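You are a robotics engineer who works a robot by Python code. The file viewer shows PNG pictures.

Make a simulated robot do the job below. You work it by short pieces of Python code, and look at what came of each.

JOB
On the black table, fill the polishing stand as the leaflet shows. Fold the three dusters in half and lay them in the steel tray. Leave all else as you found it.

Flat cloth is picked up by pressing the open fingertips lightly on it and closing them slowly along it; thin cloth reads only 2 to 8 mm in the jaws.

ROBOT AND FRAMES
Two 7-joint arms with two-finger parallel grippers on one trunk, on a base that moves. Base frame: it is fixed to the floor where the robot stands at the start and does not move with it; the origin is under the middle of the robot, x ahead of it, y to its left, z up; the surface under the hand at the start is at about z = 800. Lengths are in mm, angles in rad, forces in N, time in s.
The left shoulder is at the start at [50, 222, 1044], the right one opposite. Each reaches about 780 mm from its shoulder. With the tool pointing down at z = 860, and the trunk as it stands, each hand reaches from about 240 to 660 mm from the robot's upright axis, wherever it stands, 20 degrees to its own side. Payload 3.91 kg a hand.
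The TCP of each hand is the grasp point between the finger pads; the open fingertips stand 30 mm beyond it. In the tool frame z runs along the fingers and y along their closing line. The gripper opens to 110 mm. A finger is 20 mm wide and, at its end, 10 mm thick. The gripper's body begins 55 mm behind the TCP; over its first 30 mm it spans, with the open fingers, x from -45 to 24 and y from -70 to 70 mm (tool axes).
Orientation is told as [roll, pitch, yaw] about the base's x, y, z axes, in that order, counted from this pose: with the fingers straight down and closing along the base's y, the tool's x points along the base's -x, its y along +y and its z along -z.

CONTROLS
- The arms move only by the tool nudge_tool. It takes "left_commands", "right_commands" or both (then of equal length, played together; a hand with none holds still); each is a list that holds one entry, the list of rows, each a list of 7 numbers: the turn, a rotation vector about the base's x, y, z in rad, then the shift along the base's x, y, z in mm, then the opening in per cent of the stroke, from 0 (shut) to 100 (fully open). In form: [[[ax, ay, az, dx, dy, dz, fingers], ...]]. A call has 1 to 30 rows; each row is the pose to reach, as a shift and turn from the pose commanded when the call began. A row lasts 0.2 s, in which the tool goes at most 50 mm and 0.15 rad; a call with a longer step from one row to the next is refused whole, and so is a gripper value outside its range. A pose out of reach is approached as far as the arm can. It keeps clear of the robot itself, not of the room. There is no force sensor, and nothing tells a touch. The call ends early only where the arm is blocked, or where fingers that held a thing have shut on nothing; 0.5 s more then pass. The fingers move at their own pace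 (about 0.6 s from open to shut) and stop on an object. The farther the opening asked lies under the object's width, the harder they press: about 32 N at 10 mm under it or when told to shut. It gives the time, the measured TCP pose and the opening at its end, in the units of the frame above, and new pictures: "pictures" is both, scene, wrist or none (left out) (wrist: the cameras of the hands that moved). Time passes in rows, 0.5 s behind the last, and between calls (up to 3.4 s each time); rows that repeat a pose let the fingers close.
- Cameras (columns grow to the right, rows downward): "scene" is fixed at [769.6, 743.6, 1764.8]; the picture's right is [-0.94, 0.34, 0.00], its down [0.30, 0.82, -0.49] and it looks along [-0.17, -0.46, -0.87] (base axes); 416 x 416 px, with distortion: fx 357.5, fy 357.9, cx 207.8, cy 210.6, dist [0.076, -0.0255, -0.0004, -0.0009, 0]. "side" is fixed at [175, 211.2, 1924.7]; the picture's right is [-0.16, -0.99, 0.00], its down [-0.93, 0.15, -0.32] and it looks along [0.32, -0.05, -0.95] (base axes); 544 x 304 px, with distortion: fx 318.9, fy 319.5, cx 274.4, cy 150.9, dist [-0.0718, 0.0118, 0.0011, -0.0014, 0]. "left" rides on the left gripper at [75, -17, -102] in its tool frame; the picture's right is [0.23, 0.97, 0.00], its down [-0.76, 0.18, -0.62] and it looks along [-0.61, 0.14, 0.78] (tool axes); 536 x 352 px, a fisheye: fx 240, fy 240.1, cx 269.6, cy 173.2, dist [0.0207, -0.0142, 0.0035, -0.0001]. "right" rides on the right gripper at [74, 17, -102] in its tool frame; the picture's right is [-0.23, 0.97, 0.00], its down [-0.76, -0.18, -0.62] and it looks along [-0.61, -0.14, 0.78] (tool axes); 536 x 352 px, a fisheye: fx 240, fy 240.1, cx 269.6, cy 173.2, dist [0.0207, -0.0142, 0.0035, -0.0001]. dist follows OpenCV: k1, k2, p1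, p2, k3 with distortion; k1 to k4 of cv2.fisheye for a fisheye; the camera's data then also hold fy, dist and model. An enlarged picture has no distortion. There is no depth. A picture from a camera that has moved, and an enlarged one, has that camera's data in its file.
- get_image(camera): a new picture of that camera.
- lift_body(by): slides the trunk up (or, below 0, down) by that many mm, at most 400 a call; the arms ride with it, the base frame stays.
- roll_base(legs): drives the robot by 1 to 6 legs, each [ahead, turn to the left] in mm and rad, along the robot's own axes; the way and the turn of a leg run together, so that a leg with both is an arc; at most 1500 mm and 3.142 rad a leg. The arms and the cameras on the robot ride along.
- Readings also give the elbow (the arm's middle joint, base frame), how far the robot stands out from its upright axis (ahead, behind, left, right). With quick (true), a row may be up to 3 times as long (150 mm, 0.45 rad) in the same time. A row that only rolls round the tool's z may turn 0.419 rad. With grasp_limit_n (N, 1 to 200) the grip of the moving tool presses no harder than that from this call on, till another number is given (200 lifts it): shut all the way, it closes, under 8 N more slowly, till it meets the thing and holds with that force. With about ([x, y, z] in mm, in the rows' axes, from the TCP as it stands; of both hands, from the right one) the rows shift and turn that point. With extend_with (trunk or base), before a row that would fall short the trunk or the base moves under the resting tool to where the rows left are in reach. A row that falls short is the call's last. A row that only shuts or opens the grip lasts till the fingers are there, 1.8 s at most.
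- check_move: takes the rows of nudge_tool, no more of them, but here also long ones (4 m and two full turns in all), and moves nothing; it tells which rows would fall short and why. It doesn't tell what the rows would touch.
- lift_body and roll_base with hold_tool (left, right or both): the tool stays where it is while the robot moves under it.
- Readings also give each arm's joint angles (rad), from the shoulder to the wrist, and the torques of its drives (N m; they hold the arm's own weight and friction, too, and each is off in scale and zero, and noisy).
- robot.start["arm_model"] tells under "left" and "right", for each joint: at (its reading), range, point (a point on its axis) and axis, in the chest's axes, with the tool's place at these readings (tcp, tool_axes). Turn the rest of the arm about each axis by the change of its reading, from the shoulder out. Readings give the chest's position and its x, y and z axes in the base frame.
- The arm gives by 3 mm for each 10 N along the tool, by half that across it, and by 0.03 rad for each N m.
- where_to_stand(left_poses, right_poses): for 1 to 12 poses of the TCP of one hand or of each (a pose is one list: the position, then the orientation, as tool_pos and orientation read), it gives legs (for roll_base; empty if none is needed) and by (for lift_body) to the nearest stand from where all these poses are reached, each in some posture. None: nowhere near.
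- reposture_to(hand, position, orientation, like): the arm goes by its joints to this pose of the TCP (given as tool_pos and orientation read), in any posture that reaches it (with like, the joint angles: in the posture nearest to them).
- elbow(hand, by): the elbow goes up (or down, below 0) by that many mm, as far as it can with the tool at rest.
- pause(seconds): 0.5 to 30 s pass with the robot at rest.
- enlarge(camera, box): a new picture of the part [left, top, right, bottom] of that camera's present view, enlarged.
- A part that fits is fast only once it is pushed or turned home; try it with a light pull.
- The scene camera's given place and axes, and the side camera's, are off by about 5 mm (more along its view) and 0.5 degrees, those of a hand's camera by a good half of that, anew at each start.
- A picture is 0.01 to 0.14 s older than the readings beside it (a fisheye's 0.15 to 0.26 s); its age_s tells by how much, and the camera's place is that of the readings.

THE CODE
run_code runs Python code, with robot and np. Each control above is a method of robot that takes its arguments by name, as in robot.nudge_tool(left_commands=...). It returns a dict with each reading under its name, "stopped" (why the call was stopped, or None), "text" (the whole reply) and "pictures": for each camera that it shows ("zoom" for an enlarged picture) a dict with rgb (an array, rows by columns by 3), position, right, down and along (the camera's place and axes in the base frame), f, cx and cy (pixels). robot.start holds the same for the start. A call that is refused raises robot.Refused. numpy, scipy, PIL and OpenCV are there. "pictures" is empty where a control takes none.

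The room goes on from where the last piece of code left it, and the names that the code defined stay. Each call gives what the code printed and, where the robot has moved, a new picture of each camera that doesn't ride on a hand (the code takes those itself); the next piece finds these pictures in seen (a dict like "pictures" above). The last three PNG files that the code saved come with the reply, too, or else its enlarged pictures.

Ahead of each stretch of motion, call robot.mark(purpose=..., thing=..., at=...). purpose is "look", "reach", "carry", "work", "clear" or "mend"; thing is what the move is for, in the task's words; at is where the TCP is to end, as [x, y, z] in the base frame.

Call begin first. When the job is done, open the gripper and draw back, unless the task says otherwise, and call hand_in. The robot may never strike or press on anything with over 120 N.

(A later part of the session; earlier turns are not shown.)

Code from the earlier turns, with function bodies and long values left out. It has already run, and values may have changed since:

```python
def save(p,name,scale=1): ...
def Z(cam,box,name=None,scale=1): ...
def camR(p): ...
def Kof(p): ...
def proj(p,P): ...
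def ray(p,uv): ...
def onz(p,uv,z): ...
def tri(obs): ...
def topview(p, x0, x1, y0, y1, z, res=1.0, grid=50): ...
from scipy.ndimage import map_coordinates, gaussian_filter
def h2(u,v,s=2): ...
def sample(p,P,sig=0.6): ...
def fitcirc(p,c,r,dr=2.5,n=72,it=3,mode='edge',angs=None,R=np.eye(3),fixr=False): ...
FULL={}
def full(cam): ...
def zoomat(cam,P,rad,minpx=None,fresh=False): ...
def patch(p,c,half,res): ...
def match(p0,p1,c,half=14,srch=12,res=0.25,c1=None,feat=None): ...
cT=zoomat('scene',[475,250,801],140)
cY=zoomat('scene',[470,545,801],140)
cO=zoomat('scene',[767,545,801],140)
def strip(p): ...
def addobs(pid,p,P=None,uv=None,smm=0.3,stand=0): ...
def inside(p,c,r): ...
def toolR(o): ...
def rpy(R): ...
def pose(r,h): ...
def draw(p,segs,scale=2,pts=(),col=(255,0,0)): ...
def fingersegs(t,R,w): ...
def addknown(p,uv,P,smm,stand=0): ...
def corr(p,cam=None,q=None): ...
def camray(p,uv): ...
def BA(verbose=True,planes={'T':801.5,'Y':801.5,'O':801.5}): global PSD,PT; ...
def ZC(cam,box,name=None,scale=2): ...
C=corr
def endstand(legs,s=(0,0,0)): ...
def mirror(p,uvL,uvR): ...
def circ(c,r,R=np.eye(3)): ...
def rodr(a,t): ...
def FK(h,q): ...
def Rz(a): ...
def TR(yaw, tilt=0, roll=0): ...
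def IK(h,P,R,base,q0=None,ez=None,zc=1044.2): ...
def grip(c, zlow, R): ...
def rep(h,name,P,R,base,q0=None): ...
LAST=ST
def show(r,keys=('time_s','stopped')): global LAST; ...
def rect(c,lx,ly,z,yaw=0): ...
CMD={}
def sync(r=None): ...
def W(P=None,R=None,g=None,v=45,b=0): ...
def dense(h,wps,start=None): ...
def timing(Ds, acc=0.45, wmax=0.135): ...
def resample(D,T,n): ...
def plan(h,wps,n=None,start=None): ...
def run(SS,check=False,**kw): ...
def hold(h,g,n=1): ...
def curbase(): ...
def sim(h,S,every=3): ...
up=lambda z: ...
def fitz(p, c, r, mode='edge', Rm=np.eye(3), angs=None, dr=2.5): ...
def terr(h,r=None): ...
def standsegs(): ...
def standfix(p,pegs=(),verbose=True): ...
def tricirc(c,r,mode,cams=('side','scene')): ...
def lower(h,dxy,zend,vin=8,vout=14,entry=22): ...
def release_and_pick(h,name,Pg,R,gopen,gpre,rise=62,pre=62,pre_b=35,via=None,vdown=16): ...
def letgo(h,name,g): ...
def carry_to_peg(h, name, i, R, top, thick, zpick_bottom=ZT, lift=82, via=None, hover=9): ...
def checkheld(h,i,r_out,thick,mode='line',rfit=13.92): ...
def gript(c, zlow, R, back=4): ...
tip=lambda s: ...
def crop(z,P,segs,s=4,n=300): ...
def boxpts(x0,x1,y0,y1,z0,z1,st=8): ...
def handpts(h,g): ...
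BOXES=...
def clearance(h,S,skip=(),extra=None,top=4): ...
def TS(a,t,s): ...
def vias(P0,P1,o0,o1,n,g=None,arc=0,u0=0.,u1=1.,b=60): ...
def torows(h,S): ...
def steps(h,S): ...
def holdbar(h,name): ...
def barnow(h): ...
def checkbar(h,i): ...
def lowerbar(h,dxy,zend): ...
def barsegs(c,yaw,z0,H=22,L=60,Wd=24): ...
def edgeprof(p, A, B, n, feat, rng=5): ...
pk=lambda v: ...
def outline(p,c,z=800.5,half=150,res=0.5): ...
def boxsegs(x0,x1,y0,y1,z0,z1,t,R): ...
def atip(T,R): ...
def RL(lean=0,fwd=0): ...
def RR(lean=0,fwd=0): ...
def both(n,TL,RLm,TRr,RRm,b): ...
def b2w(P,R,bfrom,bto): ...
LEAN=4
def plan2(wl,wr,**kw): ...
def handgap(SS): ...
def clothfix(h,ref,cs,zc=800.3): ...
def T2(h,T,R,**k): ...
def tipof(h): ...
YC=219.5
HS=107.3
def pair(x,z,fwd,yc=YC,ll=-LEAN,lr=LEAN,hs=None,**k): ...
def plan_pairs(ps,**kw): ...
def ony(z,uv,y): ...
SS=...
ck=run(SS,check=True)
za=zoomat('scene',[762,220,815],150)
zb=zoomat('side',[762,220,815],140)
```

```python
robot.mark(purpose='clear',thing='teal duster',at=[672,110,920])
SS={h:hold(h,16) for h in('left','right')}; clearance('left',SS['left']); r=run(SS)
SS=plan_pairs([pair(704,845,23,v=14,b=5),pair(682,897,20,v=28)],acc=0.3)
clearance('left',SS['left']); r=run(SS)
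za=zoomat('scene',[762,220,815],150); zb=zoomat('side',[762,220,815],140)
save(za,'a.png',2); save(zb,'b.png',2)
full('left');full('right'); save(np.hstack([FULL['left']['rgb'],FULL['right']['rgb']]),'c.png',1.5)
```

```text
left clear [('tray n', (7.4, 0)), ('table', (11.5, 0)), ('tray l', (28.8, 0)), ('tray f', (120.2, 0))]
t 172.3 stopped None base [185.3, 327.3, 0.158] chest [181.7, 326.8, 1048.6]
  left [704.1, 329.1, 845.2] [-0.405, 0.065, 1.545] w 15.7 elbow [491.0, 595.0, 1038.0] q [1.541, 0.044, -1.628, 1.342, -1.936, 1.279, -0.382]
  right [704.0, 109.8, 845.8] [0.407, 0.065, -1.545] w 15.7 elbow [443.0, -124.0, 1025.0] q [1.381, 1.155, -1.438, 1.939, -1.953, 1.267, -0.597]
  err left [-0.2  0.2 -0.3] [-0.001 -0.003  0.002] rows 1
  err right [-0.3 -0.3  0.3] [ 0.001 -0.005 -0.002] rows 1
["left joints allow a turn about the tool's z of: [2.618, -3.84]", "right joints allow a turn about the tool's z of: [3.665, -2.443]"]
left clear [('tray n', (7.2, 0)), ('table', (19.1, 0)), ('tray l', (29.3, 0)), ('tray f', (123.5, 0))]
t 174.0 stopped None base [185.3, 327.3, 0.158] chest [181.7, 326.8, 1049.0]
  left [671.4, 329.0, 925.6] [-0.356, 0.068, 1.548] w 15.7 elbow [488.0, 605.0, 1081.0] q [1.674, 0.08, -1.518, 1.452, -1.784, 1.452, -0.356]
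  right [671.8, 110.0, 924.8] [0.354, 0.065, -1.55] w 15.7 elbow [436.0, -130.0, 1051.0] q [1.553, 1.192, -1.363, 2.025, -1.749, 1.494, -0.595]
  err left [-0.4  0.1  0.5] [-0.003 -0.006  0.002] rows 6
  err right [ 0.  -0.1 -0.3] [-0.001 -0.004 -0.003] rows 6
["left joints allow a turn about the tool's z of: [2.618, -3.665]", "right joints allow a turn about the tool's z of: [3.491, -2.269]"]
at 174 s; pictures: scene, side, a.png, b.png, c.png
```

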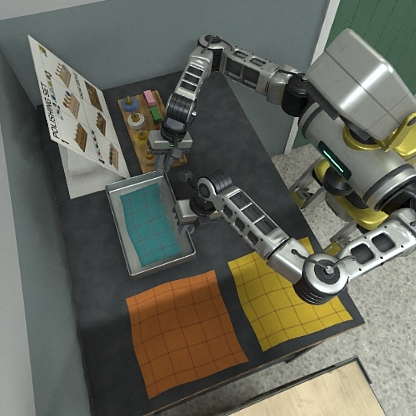

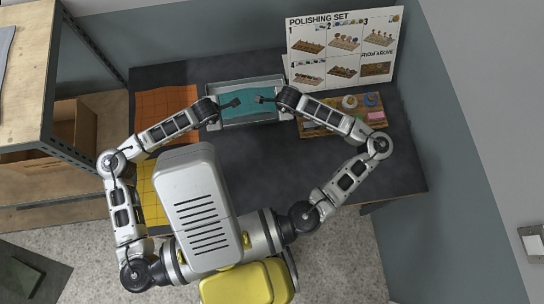

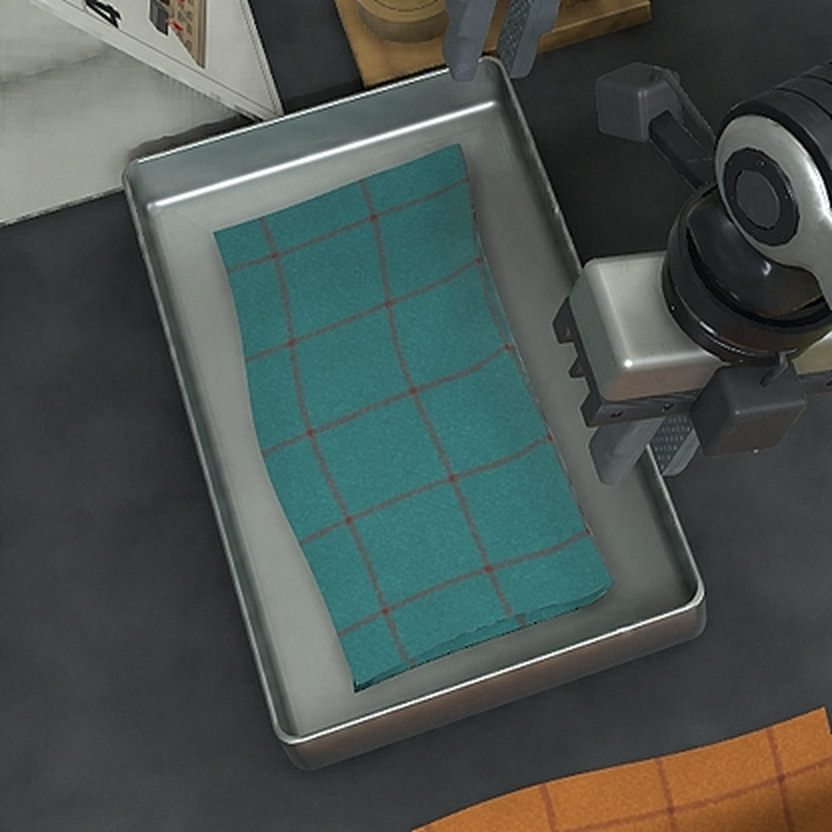

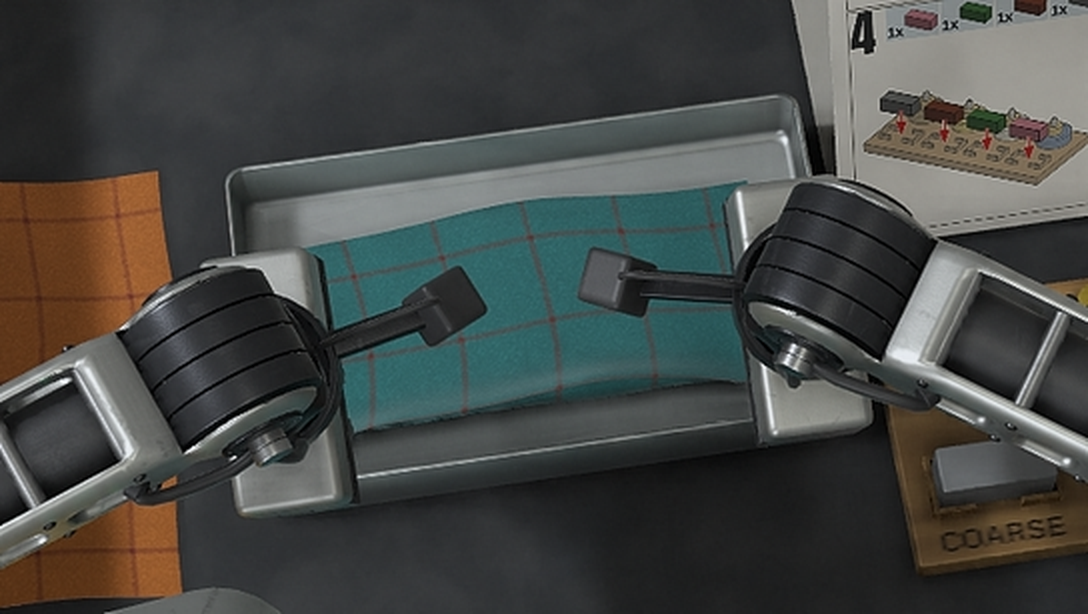

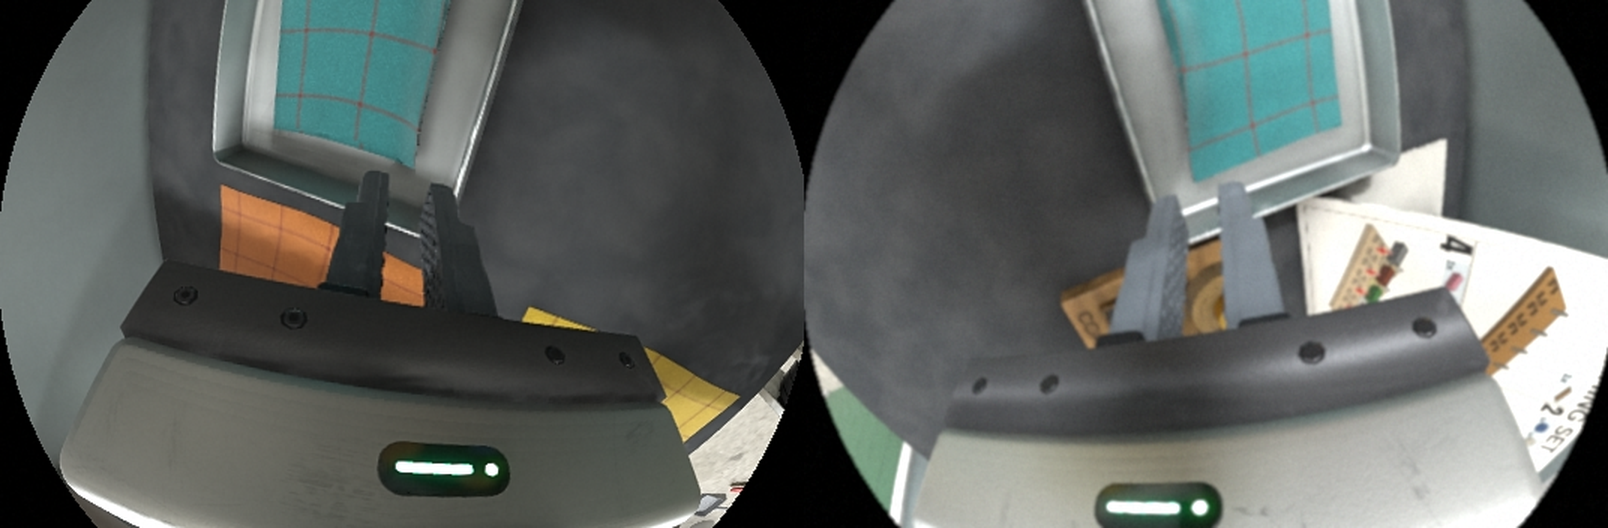

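```python
BOXES['shelf']=[541,1020,749,1500,0,1200]
def armshelf(S):
    q=LAST['left_joint angles']; b=curbase(); out=[]
    for P,R,g in S:
        q,e,el,d=IK('left',P,R,b,q,zc=LAST['chest position'][2]); w=P-190*R[:,2]
        X=el+(w-el)*np.linspace(0,1,20)[:,None]; rad=np.r_[62,55,np.full(16,45),52,55]
        dd=np.hypot(np.maximum(0,541-X[:,0]),np.maximum(0,749-X[:,1]))-rad; out.append(round(float(dd.min())))
    return out
def pair2(TL,TR_,fwd=0,ll=-LEAN,lr=LEAN,**k):
    return (W(atip(TL,RL(ll,fwd)),RL(ll,fwd),**k),W(atip(TR_,RR(lr,fwd)),RR(lr,fwd),**k))
TLp=np.array([469.0,655.5,799.7]); TRp=np.array([466.5,440,799.7])
SS=plan_pairs([pair2(TLp+up(55),TRp+up(55),g=50,b=30),pair2(TLp+up(8),TRp+up(8),v=18,b=2),pair2(TLp,TRp,v=4)])
print([tip(s) for s in SS['left']],handgap(SS),armshelf(SS['left'])); clearance('left',SS['left']); clearance('right',SS['right']); sim('left',SS['left']); sim('right',SS['right'])
ck=run(SS,check=True)
```

```text
[[675, 338, 895], [657, 365, 892], [633, 403, 887], [609, 440, 882], [585, 477, 877], [561, 514, 872], [537, 551, 868], [512, 588, 863], [488, 626, 858], [471, 652, 845], [469, 656, 826], [469, 656, 809], [469, 656, 804], [469, 656, 800]] [22, 22, 22, 22, 22, 22, 23, 23, 23, 23, 23, 23, 23, 23] [81, 59, 40, 41, 61, 73, 80, 81, 68, 53, 51, 51, 51, 51]
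left clear [('table', (0.2, 13)), ('shelf', (40.7, 10)), ('tray n', (50.4, 0)), ('tray l', (52.5, 1))]
right clear [('table', (0.2, 13)), ('tray n', (50.4, 0)), ('tray r', (67.4, 0)), ('board', (99.4, 0))]
left elbow y 617.0 849.0 qmin [ 1.46  0.12 -1.68  1.5  -1.76  1.46 -0.84] qmax [ 1.73  1.32 -1.52  2.21 -1.47  1.53 -0.35] err 0.0
right elbow y -128.0 153.0 qmin [ 1.54  0.1  -1.68  1.92 -1.68  1.4  -0.54] qmax [ 1.83  1.17 -1.52  2.17 -1.55  1.57  0.41] err 0.0
14 rows: every row is in reach
at 174 s; pictures: scene, side
```

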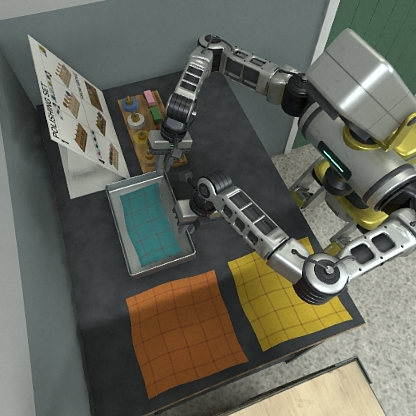

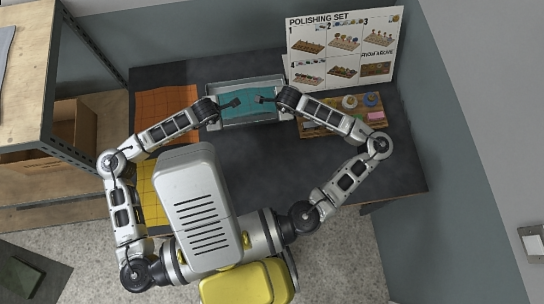

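```python
robot.mark(purpose='reach',thing='yellow duster',at=atip(TRp,RR(LEAN)).round().tolist())
r=run(SS)
zl=zoomat('left',TLp,40,fresh=True); zr=zoomat('right',TRp,40,fresh=True); save(np.hstack([zl['rgb'],zr['rgb']]),'a.png',1.5)
```

```text
t 177.1 stopped None base [185.3, 327.2, 0.158] chest [181.2, 326.3, 1048.7]
  left [469.1, 657.6, 832.1] [-0.005, 0.07, 1.573] w 49.9 elbow [241.0, 849.0, 1036.0] q [1.415, 1.321, -1.504, 2.213, -1.604, 1.477, -0.841]
  right [466.5, 438.0, 832.2] [0.002, 0.068, -1.572] w 50.1 elbow [560.0, 153.0, 1014.0] q [1.454, 0.101, -1.564, 1.913, -1.709, 1.543, 0.401]
  err left [0.1 0.  2.5] [-0.    -0.005  0.003] rows 14
  err right [0.  0.1 2.6] [-0.002 -0.002 -0.001] rows 14
["left joints allow a turn about the tool's z of: [2.094, -3.84]", "right joints allow a turn about the tool's z of: [2.618, -3.316]"]
at 177 s; pictures: scene, side, a.png
```

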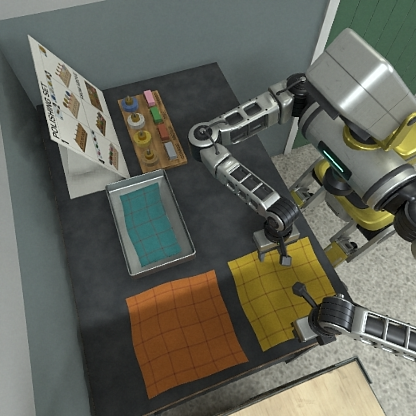

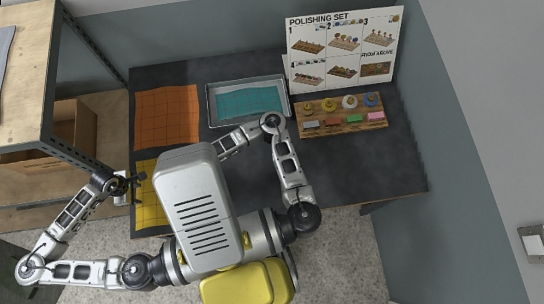

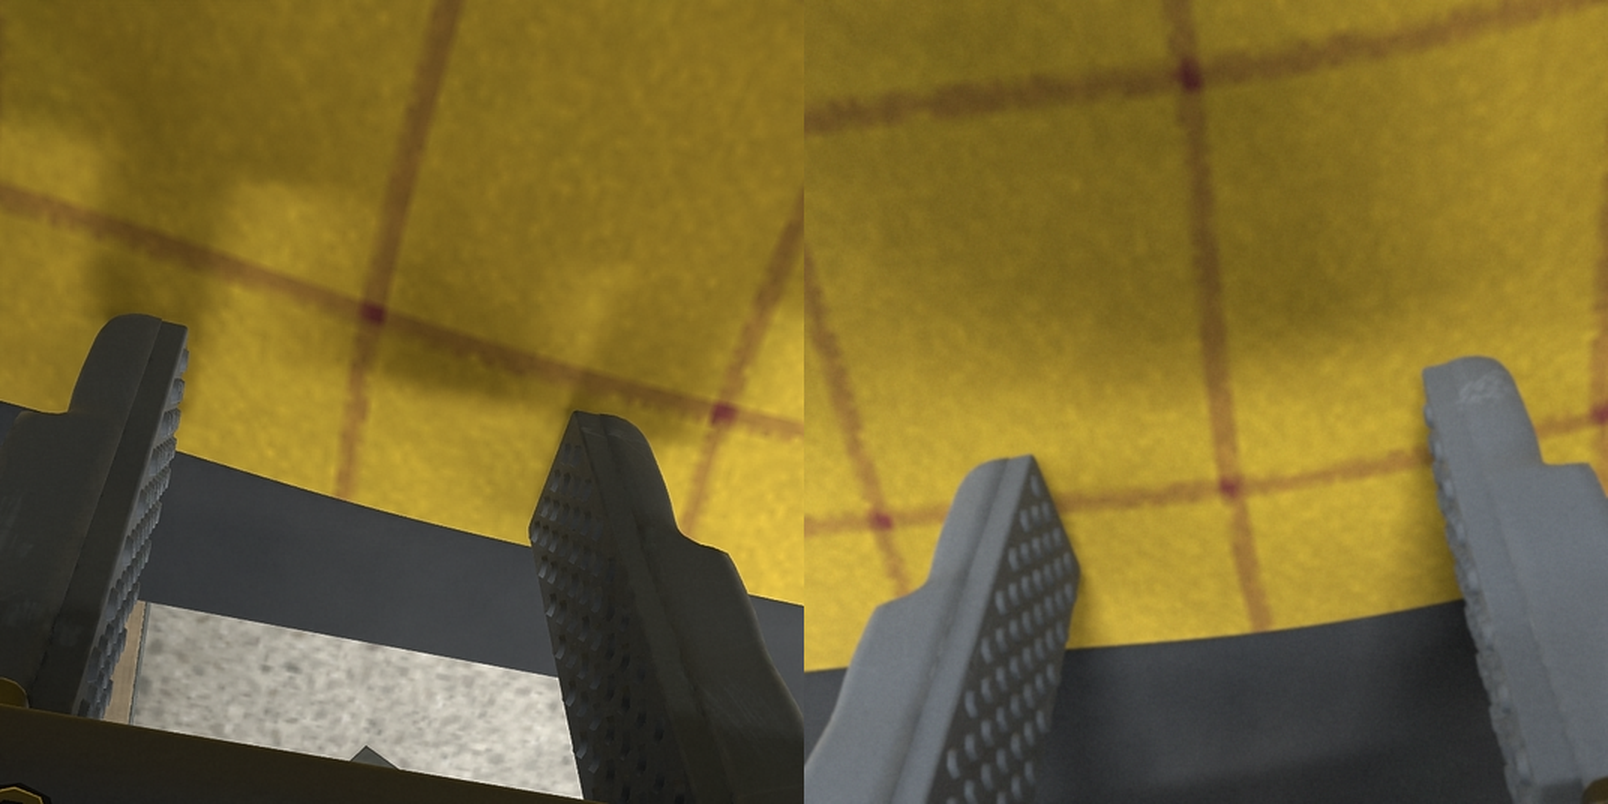

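```python
robot.mark(purpose='work',thing='yellow duster',at=[470,438,990])
gs=[44,38,32,26,20,14,8,0]
r=run({h:[(CMD[h][0],CMD[h][1],g) for g in gs] for h in('left','right')})
assert 1.5<r['left_width']<9 and 1.5<r['right_width']<9
zl=zoomat('left',TLp,40,fresh=True); zr=zoomat('right',TRp,40,fresh=True); save(np.hstack([zl['rgb'],zr['rgb']]),'a.png',1.2)
save(zoomat('scene',[470,545,820],160),'b.png',2)
save(topview(C(zoomat('scene',[762,220,810],160)),650,880,50,390,806,0.4,grid=20),'c.png')
```

```text
t 180.9 stopped None base [185.3, 327.2, 0.158] chest [181.3, 326.4, 1048.4]
  left [468.8, 657.2, 831.9] [-0.003, 0.065, 1.574] w 2.6 elbow [242.0, 848.0, 1035.0] q [1.415, 1.318, -1.503, 2.215, -1.604, 1.482, -0.834]
  right [466.2, 438.3, 832.2] [0.002, 0.072, -1.572] w 2.5 elbow [560.0, 152.0, 1014.0] q [1.454, 0.101, -1.564, 1.916, -1.712, 1.541, 0.403]
  err left [-0.2 -0.4  2.3] [ 0.005 -0.003  0.003] rows 8
  err right [-0.3  0.4  2.6] [ 0.002 -0.002 -0.001] rows 8
["left joints allow a turn about the tool's z of: [2.094, -3.84]", "right joints allow a turn about the tool's z of: [2.618, -3.316]"]
at 181 s; pictures: scene, side, a.png, b.png, c.png
```

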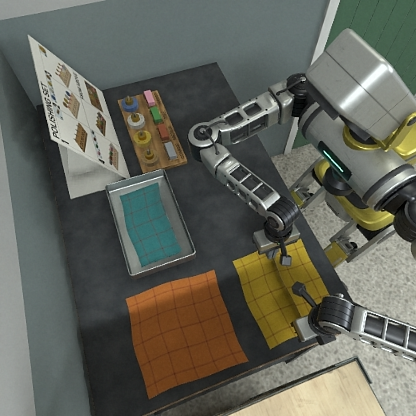

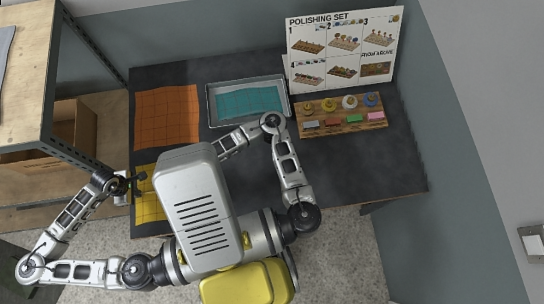

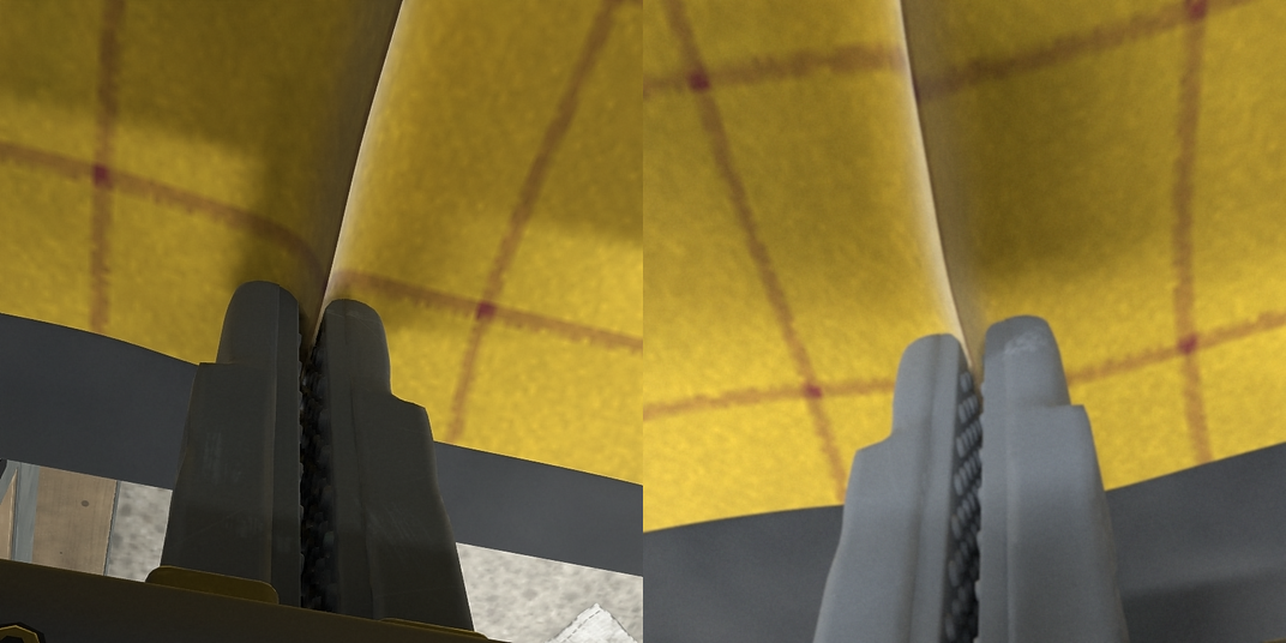

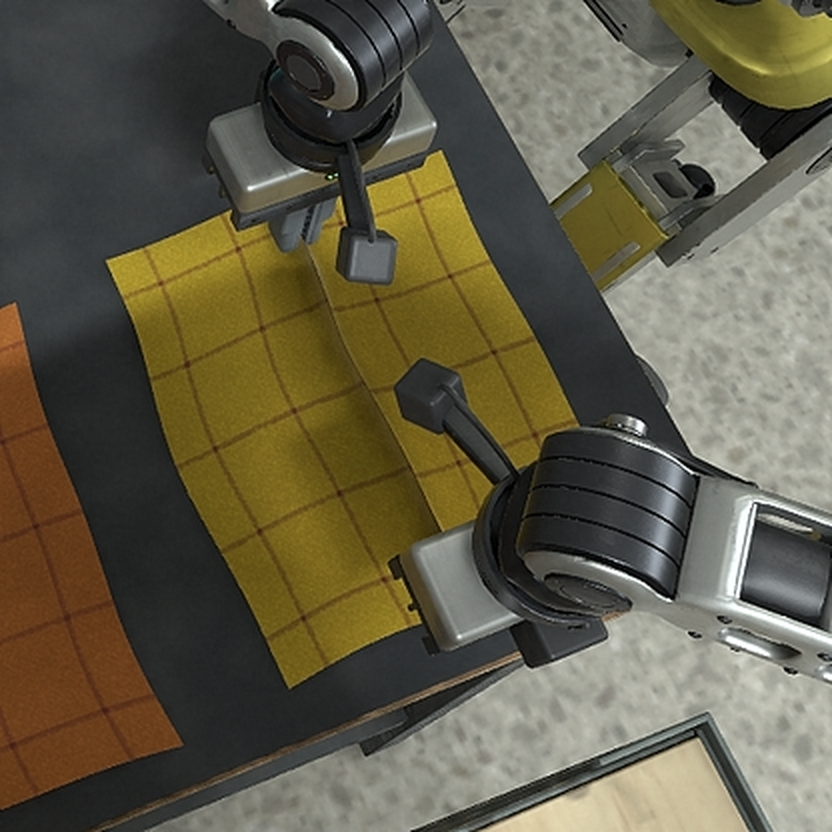

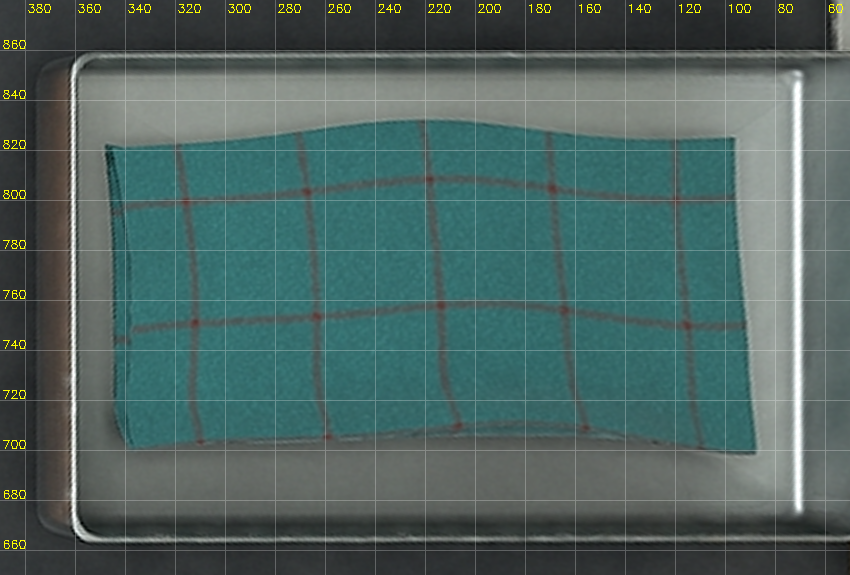

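```python
robot.mark(purpose='carry',thing='yellow duster',at=[810,113,970])
TL=np.array([469.0,655,800.]); TRr=np.array([466.5,440.5,800.])
YC2=222.5
SS=plan_pairs([pair2(TL+up(25),TRr+up(25),v=12,b=8),pair2(TL+up(158),TRr+up(158),v=26,b=45),pair(690,972,18,yc=260,v=36,b=70),pair(830,946,36,yc=YC2,v=25)],acc=0.25)
print([tip(s) for s in SS['left']],handgap(SS),armshelf(SS['left'])); clearance('left',SS['left']); sim('left',SS['left']); sim('right',SS['right'])
ck=run(SS,check=True); assert 'every row is in reach' in ck['text'] and 'short' not in ck['text']; assert min(armshelf(SS['left']))>25
r=run(SS)
za=zoomat('scene',[790,250,860],130); zb=zoomat('side',[790,220,860],140)
save(za,'a.png',2); save(zb,'b.png',2)
```

```text
[[469, 655, 808], [469, 655, 820], [469, 655, 839], [469, 655, 864], [469, 655, 889], [469, 655, 914], [473, 650, 939], [487, 631, 957], [508, 604, 960], [529, 576, 962], [551, 549, 963], [572, 521, 964], [593, 494, 965], [614, 466, 967], [636, 438, 968], [657, 411, 969], [680, 389, 969], [705, 371, 967], [730, 359, 964], [755, 350, 960], [779, 344, 955], [802, 337, 951], [821, 332, 948], [830, 330, 946]] [23, 22, 22, 22, 22, 22, 22, 22, 22, 22, 22, 22, 22, 22, 22, 22, 22, 22, 22, 22, 22, 22, 22, 22] [51, 52, 52, 52, 52, 52, 53, 63, 77, 78, 77, 72, 68, 53, 46, 50, 62, 77, 92, 105, 118, 132, 146, 153]
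left clear [('table', (8.6, 0)), ('shelf', (40.8, 0)), ('tray l', (105.0, 23)), ('tray f', (105.1, 23))]
left elbow y 540.0 848.0 qmin [ 1.52 -0.14 -1.84  0.83 -1.89  1.2  -0.84] qmax [ 2.17  1.32 -1.45  2.21 -1.2   1.67 -0.48] err 0.0
right elbow y -95.0 153.0 qmin [ 1.56  0.1  -1.67  1.57 -1.83  1.18 -0.76] qmax [ 1.94  1.   -1.35  2.   -1.35  1.71  0.41] err 0.0
24 rows: every row is in reach
t 186.2 stopped None base [185.3, 327.2, 0.158] chest [181.7, 326.7, 1048.7]
  left [812.5, 331.7, 969.7] [-0.632, 0.052, 1.534] w 2.6 elbow [490.0, 539.0, 1093.0] q [1.721, -0.14, -1.553, 0.831, -1.887, 1.192, -0.71]
  right [812.7, 113.3, 970.3] [0.625, 0.054, -1.527] w 2.5 elbow [489.0, -83.0, 1060.0] q [1.613, 0.955, -1.382, 1.571, -1.93, 1.295, -0.805]
  err left [ 0.1 -0.2 -0.5] [ 0.004 -0.003  0.004] rows 24
  err right [0.3 0.2 0.1] [-0.003  0.004  0.003] rows 24
["left joints allow a turn about the tool's z of: [2.269, -3.84]", "right joints allow a turn about the tool's z of: [3.84, -2.269]"]
at 187 s; pictures: scene, side, a.png, b.png
```

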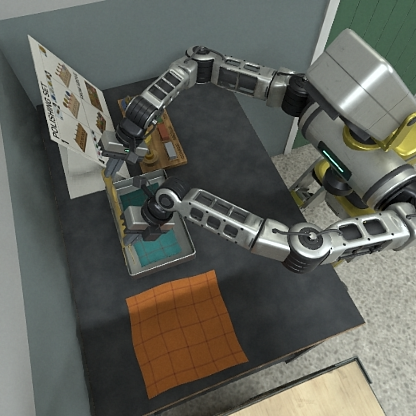

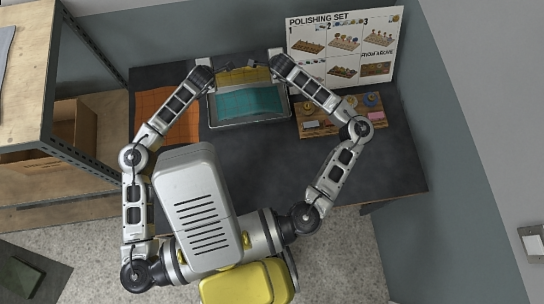

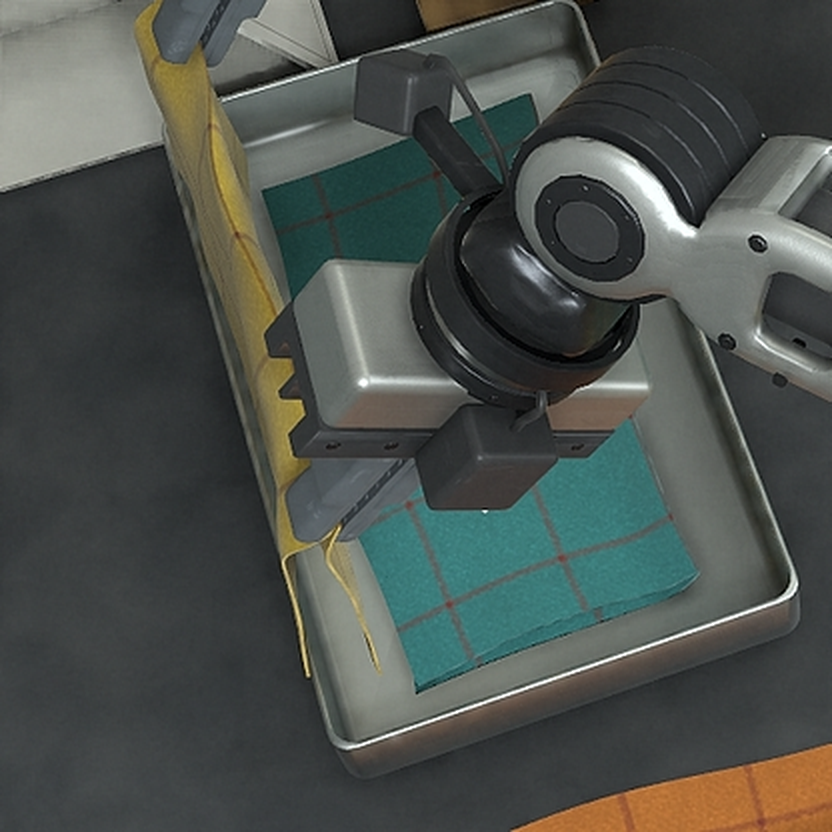

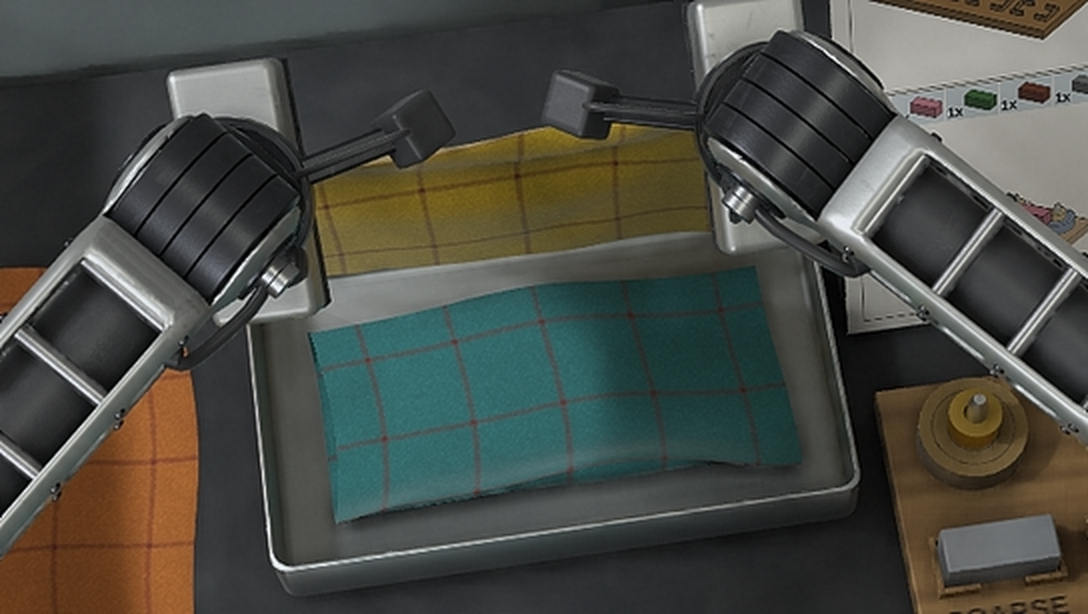

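```python
print([ony(za,h2(*p),346) for p in((307,677),(380,674))])
print(onz(C(zb),[h2(*p) for p in((335,277),(440,265),(540,254),(640,236),(705,231))],838).round())
za=zoomat('scene',[790,250,860],130); zb=zoomat('side',[790,220,860],140)
save(np.hstack([za['rgb'],np.pad(zb['rgb'],((0,109),(0,0),(0,0)))]),'a.png',1.7)
```

```text
[array([857., 346., 851.]), array([832., 346., 831.])]
[[835. 325. 838.]
 [833. 268. 838.]
 [832. 214. 838.]
 [834. 159. 838.]
 [832. 123. 838.]]
at 187 s; pictures: a.png
```

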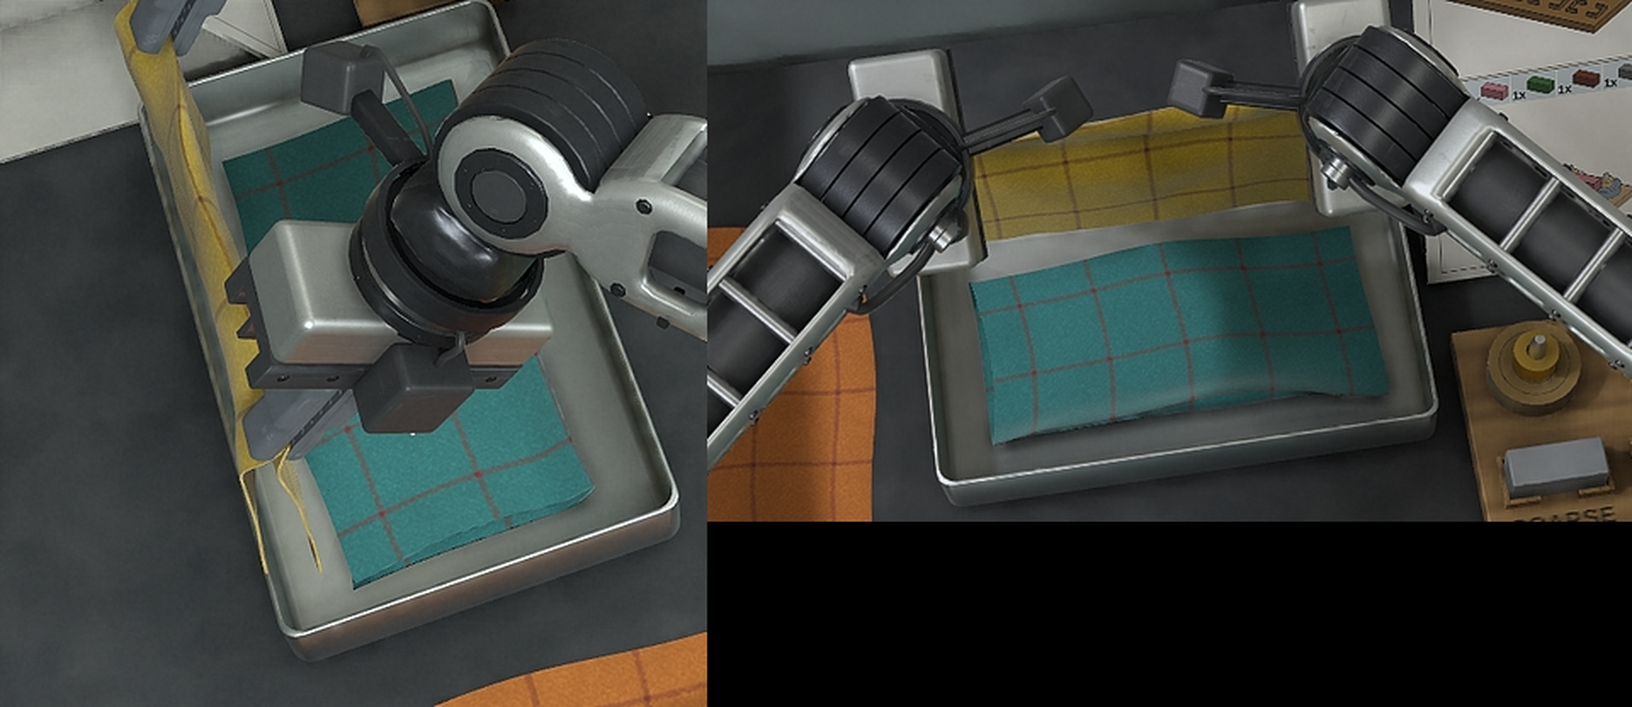

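```python
robot.mark(purpose='work',thing='yellow duster',at=[703,113,854])
SS=plan_pairs([pair(821,940,36,yc=YC2,v=10,b=4),pair(820,919,35,yc=YC2,v=11,b=7),pair(792,906,33,yc=YC2,v=13,b=15),pair(750,868,28,yc=YC2,v=16,b=20),pair(715,826,23,yc=YC2,v=14)],acc=0.2)
print([tip(s) for s in SS['left']]); clearance('left',SS['left']); clearance('right',SS['right'])
ck=run(SS,check=True); assert 'every row is in reach' in ck['text'] and 'short' not in ck['text']
r=run(SS)
za=zoomat('scene',[762,220,815],150); zb=zoomat('side',[762,220,815],140)
save(za,'a.png',2); save(zb,'b.png',2)
full('left');full('right'); save(np.hstack([FULL['left']['rgb'],FULL['right']['rgb']]),'c.png',1.5)
```

```text
[[824, 330, 942], [821, 330, 932], [819, 330, 921], [809, 330, 914], [796, 330, 907], [784, 330, 899], [772, 330, 888], [760, 330, 877], [749, 330, 865], [739, 330, 854], [729, 330, 843], [720, 330, 832], [715, 330, 826]]
left clear [('tray n', (17.5, 12)), ('table', (22.7, 12)), ('tray l', (26.7, 12)), ('tray f', (86.0, 3))]
right clear [('tray n', (17.5, 12)), ('table', (22.7, 12)), ('tray r', (32.7, 12)), ('board', (58.6, 12))]
13 rows: every row is in reach
t 190.4 stopped None base [185.3, 327.3, 0.158] chest [181.7, 326.8, 1048.7]
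  left [703.6, 332.2, 853.8] [-0.405, 0.065, 1.543] w 2.6 elbow [491.1, 598.0, 1048.0] q [1.574, 0.056, -1.646, 1.356, -1.901, 1.272, -0.382]
  right [703.5, 113.1, 853.9] [0.403, 0.07, -1.543] w 2.3 elbow [445.0, -123.0, 1029.0] q [1.408, 1.15, -1.445, 1.941, -1.929, 1.281, -0.597]
  err left [0.3 0.3 0.3] [-0.001 -0.003 -0.   ] rows 13
  err right [ 0.2 -0.   0.4] [ 0.006 -0.001  0.   ] rows 13
["left joints allow a turn about the tool's z of: [2.618, -3.84]", "right joints allow a turn about the tool's z of: [3.665, -2.443]"]
at 190 s; pictures: scene, side, a.png, b.png, c.png
```

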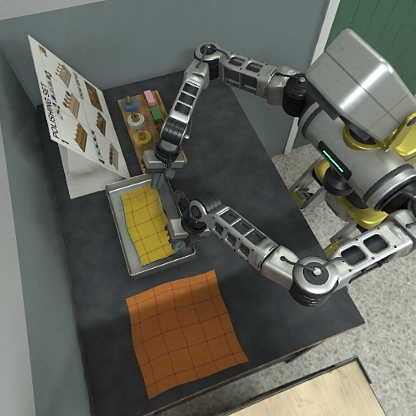

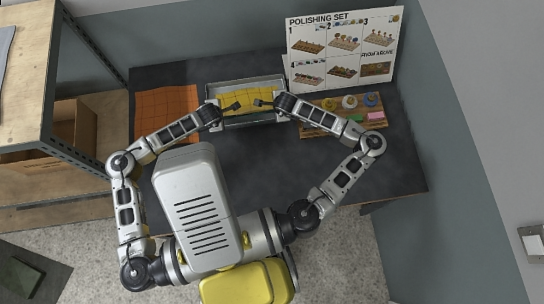

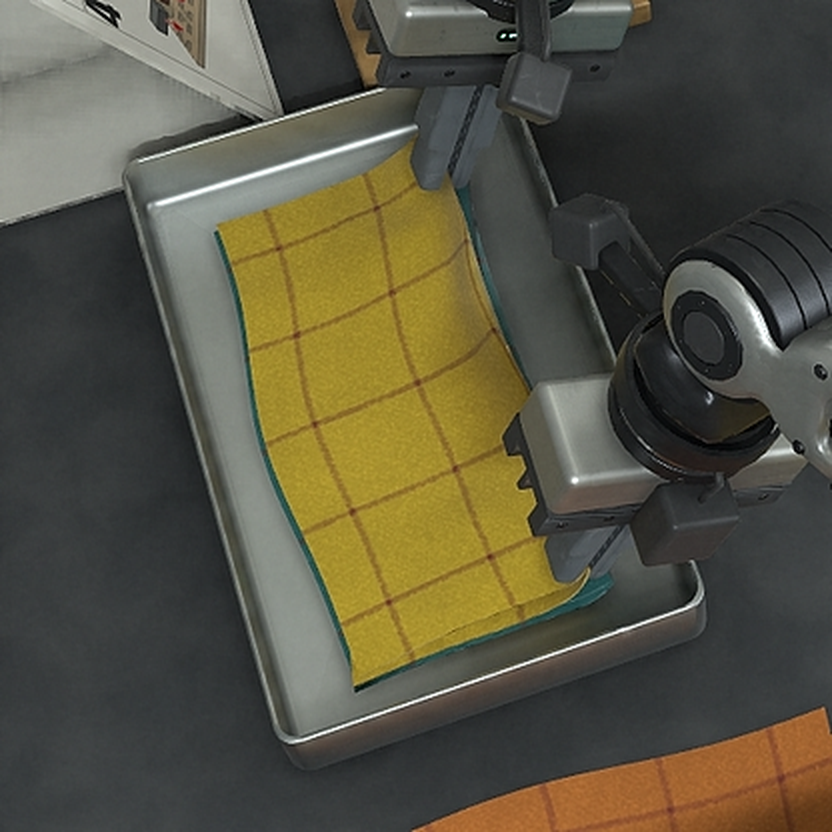

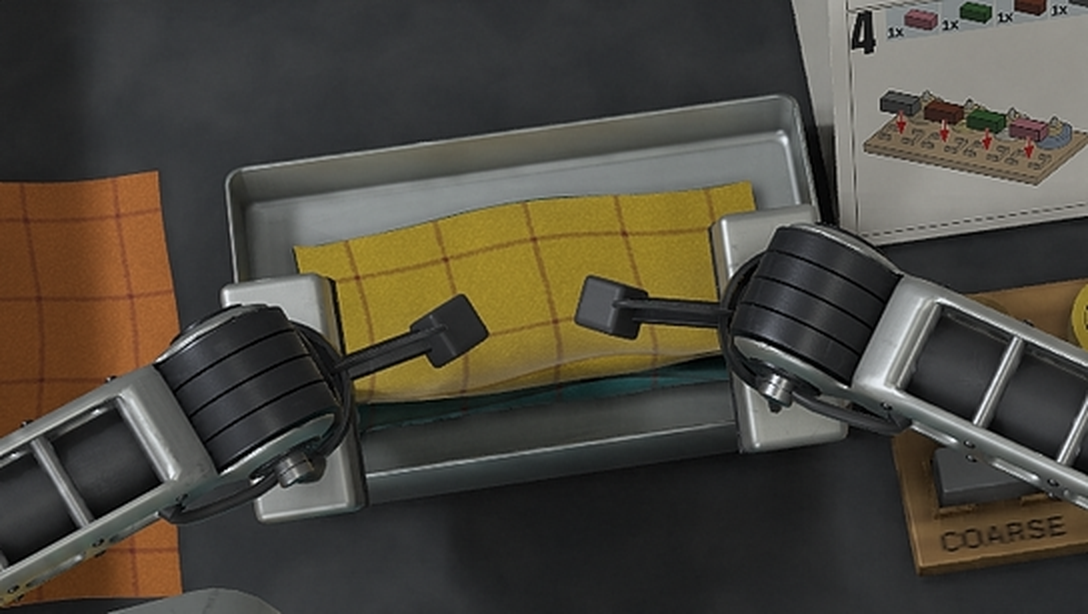

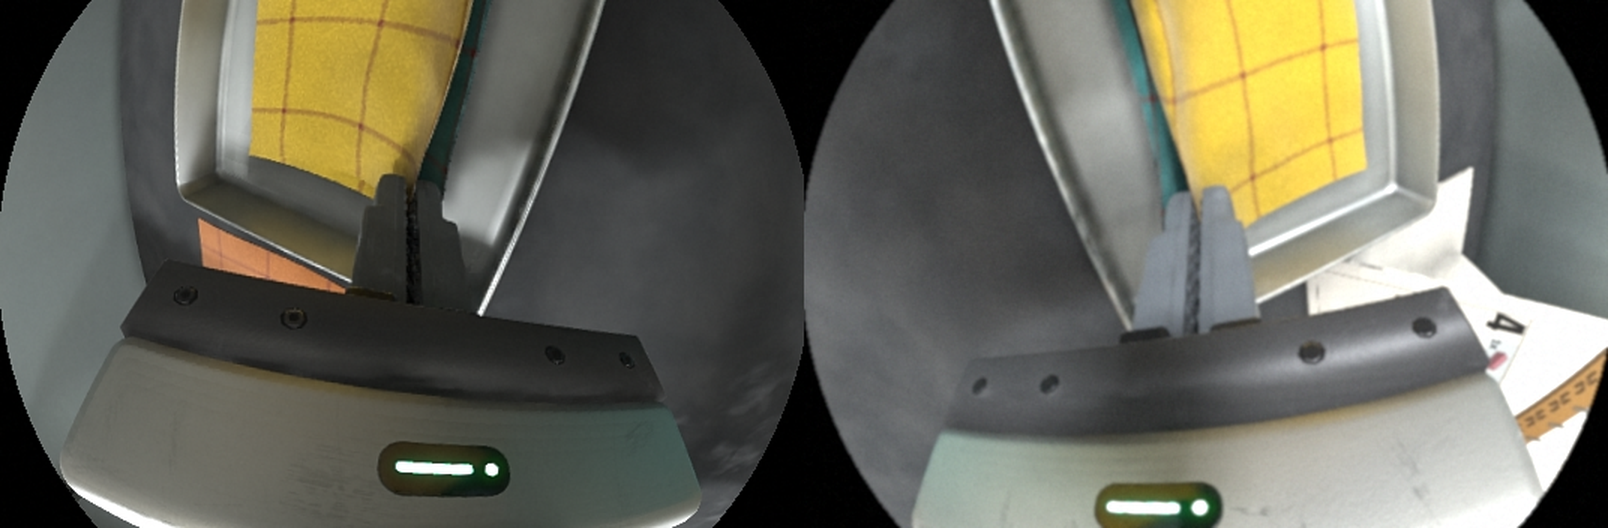

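```python
robot.mark(purpose='clear',thing='yellow duster',at=[672,113,925])
r=run({h:hold(h,16) for h in('left','right')})
def crossing(p,c):
    X,s=match(C(cT),C(p),np.array([472.,302,800.3]),half=9,srch=12,res=0.25,c1=np.r_[c,800.3]); return X.round(1),round(s,2)
def redcross(p,c):
    a=patch(C(p),np.r_[c,800.3],14,0.25); f=gaussian_filter(a[:,:,1]/(a[:,:,0]+1),5); i,j=np.unravel_index(f.argmin(),f.shape); return np.array(c)+(np.array([i,j])-56)*0.25
ct=[redcross(cT,c) for c in((472,350),(464,148))]; co=[redcross(cO,c) for c in((767,641),(759,439))]; cy=[redcross(cY,c) for c in((472,644),(464,442))]
print(ct,cy,co)
LL,LR=3,13
off=(co[0]+co[1]-ct[0]-ct[1])/2; print(off)
TLp=np.r_[np.array([469.3,360.5])+off,799.2+10*np.sin(np.radians(LL))]; TRp=np.r_[np.array([466.8,146.5])+off,799.0+10*np.sin(np.radians(LR))]
SS=plan_pairs([pair(703,853,23,yc=YC2,v=14,b=5),pair(690,892,20,yc=YC2,v=28,b=20),pair2(TLp+up(62),TRp+up(62),ll=LL,lr=LR,g=50,b=30),pair2(TLp+up(8),TRp+up(8),ll=LL,lr=LR,v=18,b=2),pair2(TLp,TRp,ll=LL,lr=LR,v=4)])
print([tip(s) for s in SS['left']],[tip(s) for s in SS['right']],handgap(SS),armshelf(SS['left'])); clearance('left',SS['left']); clearance('right',SS['right']); sim('left',SS['left']); sim('right',SS['right'])
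ck=run(SS,check=True)
```

```text
t 190.9 stopped None base [185.3, 327.3, 0.158] chest [181.6, 326.7, 1048.7]
  left [703.5, 332.3, 853.7] [-0.405, 0.065, 1.543] w 15.6 elbow [491.1, 598.0, 1048.0] q [1.574, 0.056, -1.646, 1.356, -1.901, 1.272, -0.382]
  right [703.4, 113.2, 853.8] [0.401, 0.065, -1.543] w 16.4 elbow [446.0, -122.0, 1029.0] q [1.41, 1.148, -1.447, 1.939, -1.93, 1.286, -0.597]
  err left [0.2 0.4 0.2] [-0.001 -0.003 -0.   ] rows 1
  err right [0.1 0.1 0.3] [0.001 0.001 0.001] rows 1
["left joints allow a turn about the tool's z of: [2.618, -3.84]", "right joints allow a turn about the tool's z of: [3.665, -2.443]"]
[array([472.75, 349.75]), array([464.75, 147.25])] [array([472.  , 639.75]), array([464.25, 437.  ])] [array([767.  , 640.25]), array([759.25, 437.5 ])]
[294.375 290.375]
[[711, 330, 836], [705, 330, 848], [698, 330, 868], [693, 344, 890], [703, 385, 886], [712, 427, 882], [722, 469, 878], [732, 511, 874], [741, 552, 871], [751, 594, 867], [760, 634, 862], [764, 650, 842], [764, 651, 825], [764, 651, 809], [764, 651, 804], [764, 651, 800]] [[711, 115, 836], [705, 115, 848], [698, 115, 868], [693, 129, 890], [702, 171, 887], [712, 213, 883], [721, 255, 879], [730, 296, 875], [739, 338, 872], [749, 380, 868], [757, 420, 863], [761, 436, 844], [761, 437, 826], [761, 437, 810], [761, 437, 805], [761, 437, 801]] [22, 22, 22, 22, 23, 24, 24, 25, 25, 26, 27, 27, 27, 27, 27, 27] [95, 93, 92, 85, 66, 53, 45, 41, 40, 40, 46, 51, 51, 51, 52, 52]
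left clear [('table', (0.4, 15)), ('tray n', (9.4, 0)), ('tray l', (27.2, 0)), ('shelf', (54.6, 12))]
right clear [('table', (0.2, 15)), ('tray n', (9.4, 0)), ('tray l', (25.1, 9)), ('tray r', (33.1, 0))]
left elbow y 600.0 681.0 qmin [ 1.54  0.06 -1.66  0.54 -1.91  1.31 -1.44] qmax [ 1.67  0.35 -1.53  1.41 -1.54  1.57 -0.38] err 0.0
right elbow y -125.0 185.0 qmin [ 1.54 -0.01 -1.66  0.68 -1.88  1.25 -0.75] qmax [ 1.78  1.16 -1.59  1.97 -1.37  1.41 -0.47] err 0.0
16 rows: every row is in reach
at 191 s; pictures: scene, side
```

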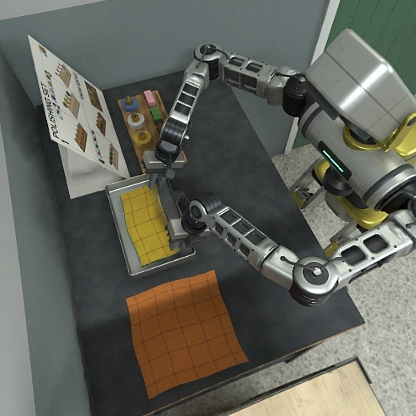

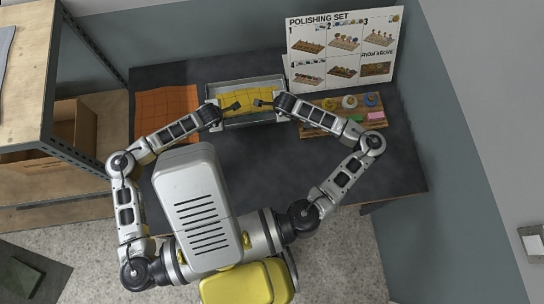

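```python
robot.mark(purpose='reach',thing='orange duster',at=atip(TRp,RR(LR)).round().tolist())
r=run(SS)
zl=zoomat('left',TLp,40,fresh=True); zr=zoomat('right',TRp,40,fresh=True); save(np.hstack([zl['rgb'],zr['rgb']]),'a.png',1.5)
save(zoomat('side',[762,220,815],140),'b.png',2)
```

```text
t 194.7 stopped None base [185.3, 327.3, 0.158] chest [181.1, 326.5, 1049.5]
  left [762.9, 649.4, 831.8] [-0.004, -0.052, 1.567] w 48.0 elbow [475.0, 658.0, 1037.0] q [1.529, 0.262, -1.602, 0.555, -1.609, 1.518, -1.438]
  right [761.4, 430.1, 833.0] [0.003, 0.23, -1.569] w 48.6 elbow [555.0, 185.0, 1018.0] q [1.454, -0.012, -1.405, 0.679, -1.623, 1.412, -0.744]
  err left [-0.8  0.1  2.1] [-0.    -0.004 -0.004] rows 16
  err right [ 0.2 -0.   2.5] [ 0.003 -0.003  0.001] rows 16
["left joints allow a turn about the tool's z of: [1.571, -4.363]", "right joints allow a turn about the tool's z of: [3.665, -2.269]"]
at 195 s; pictures: scene, side, a.png, b.png
```

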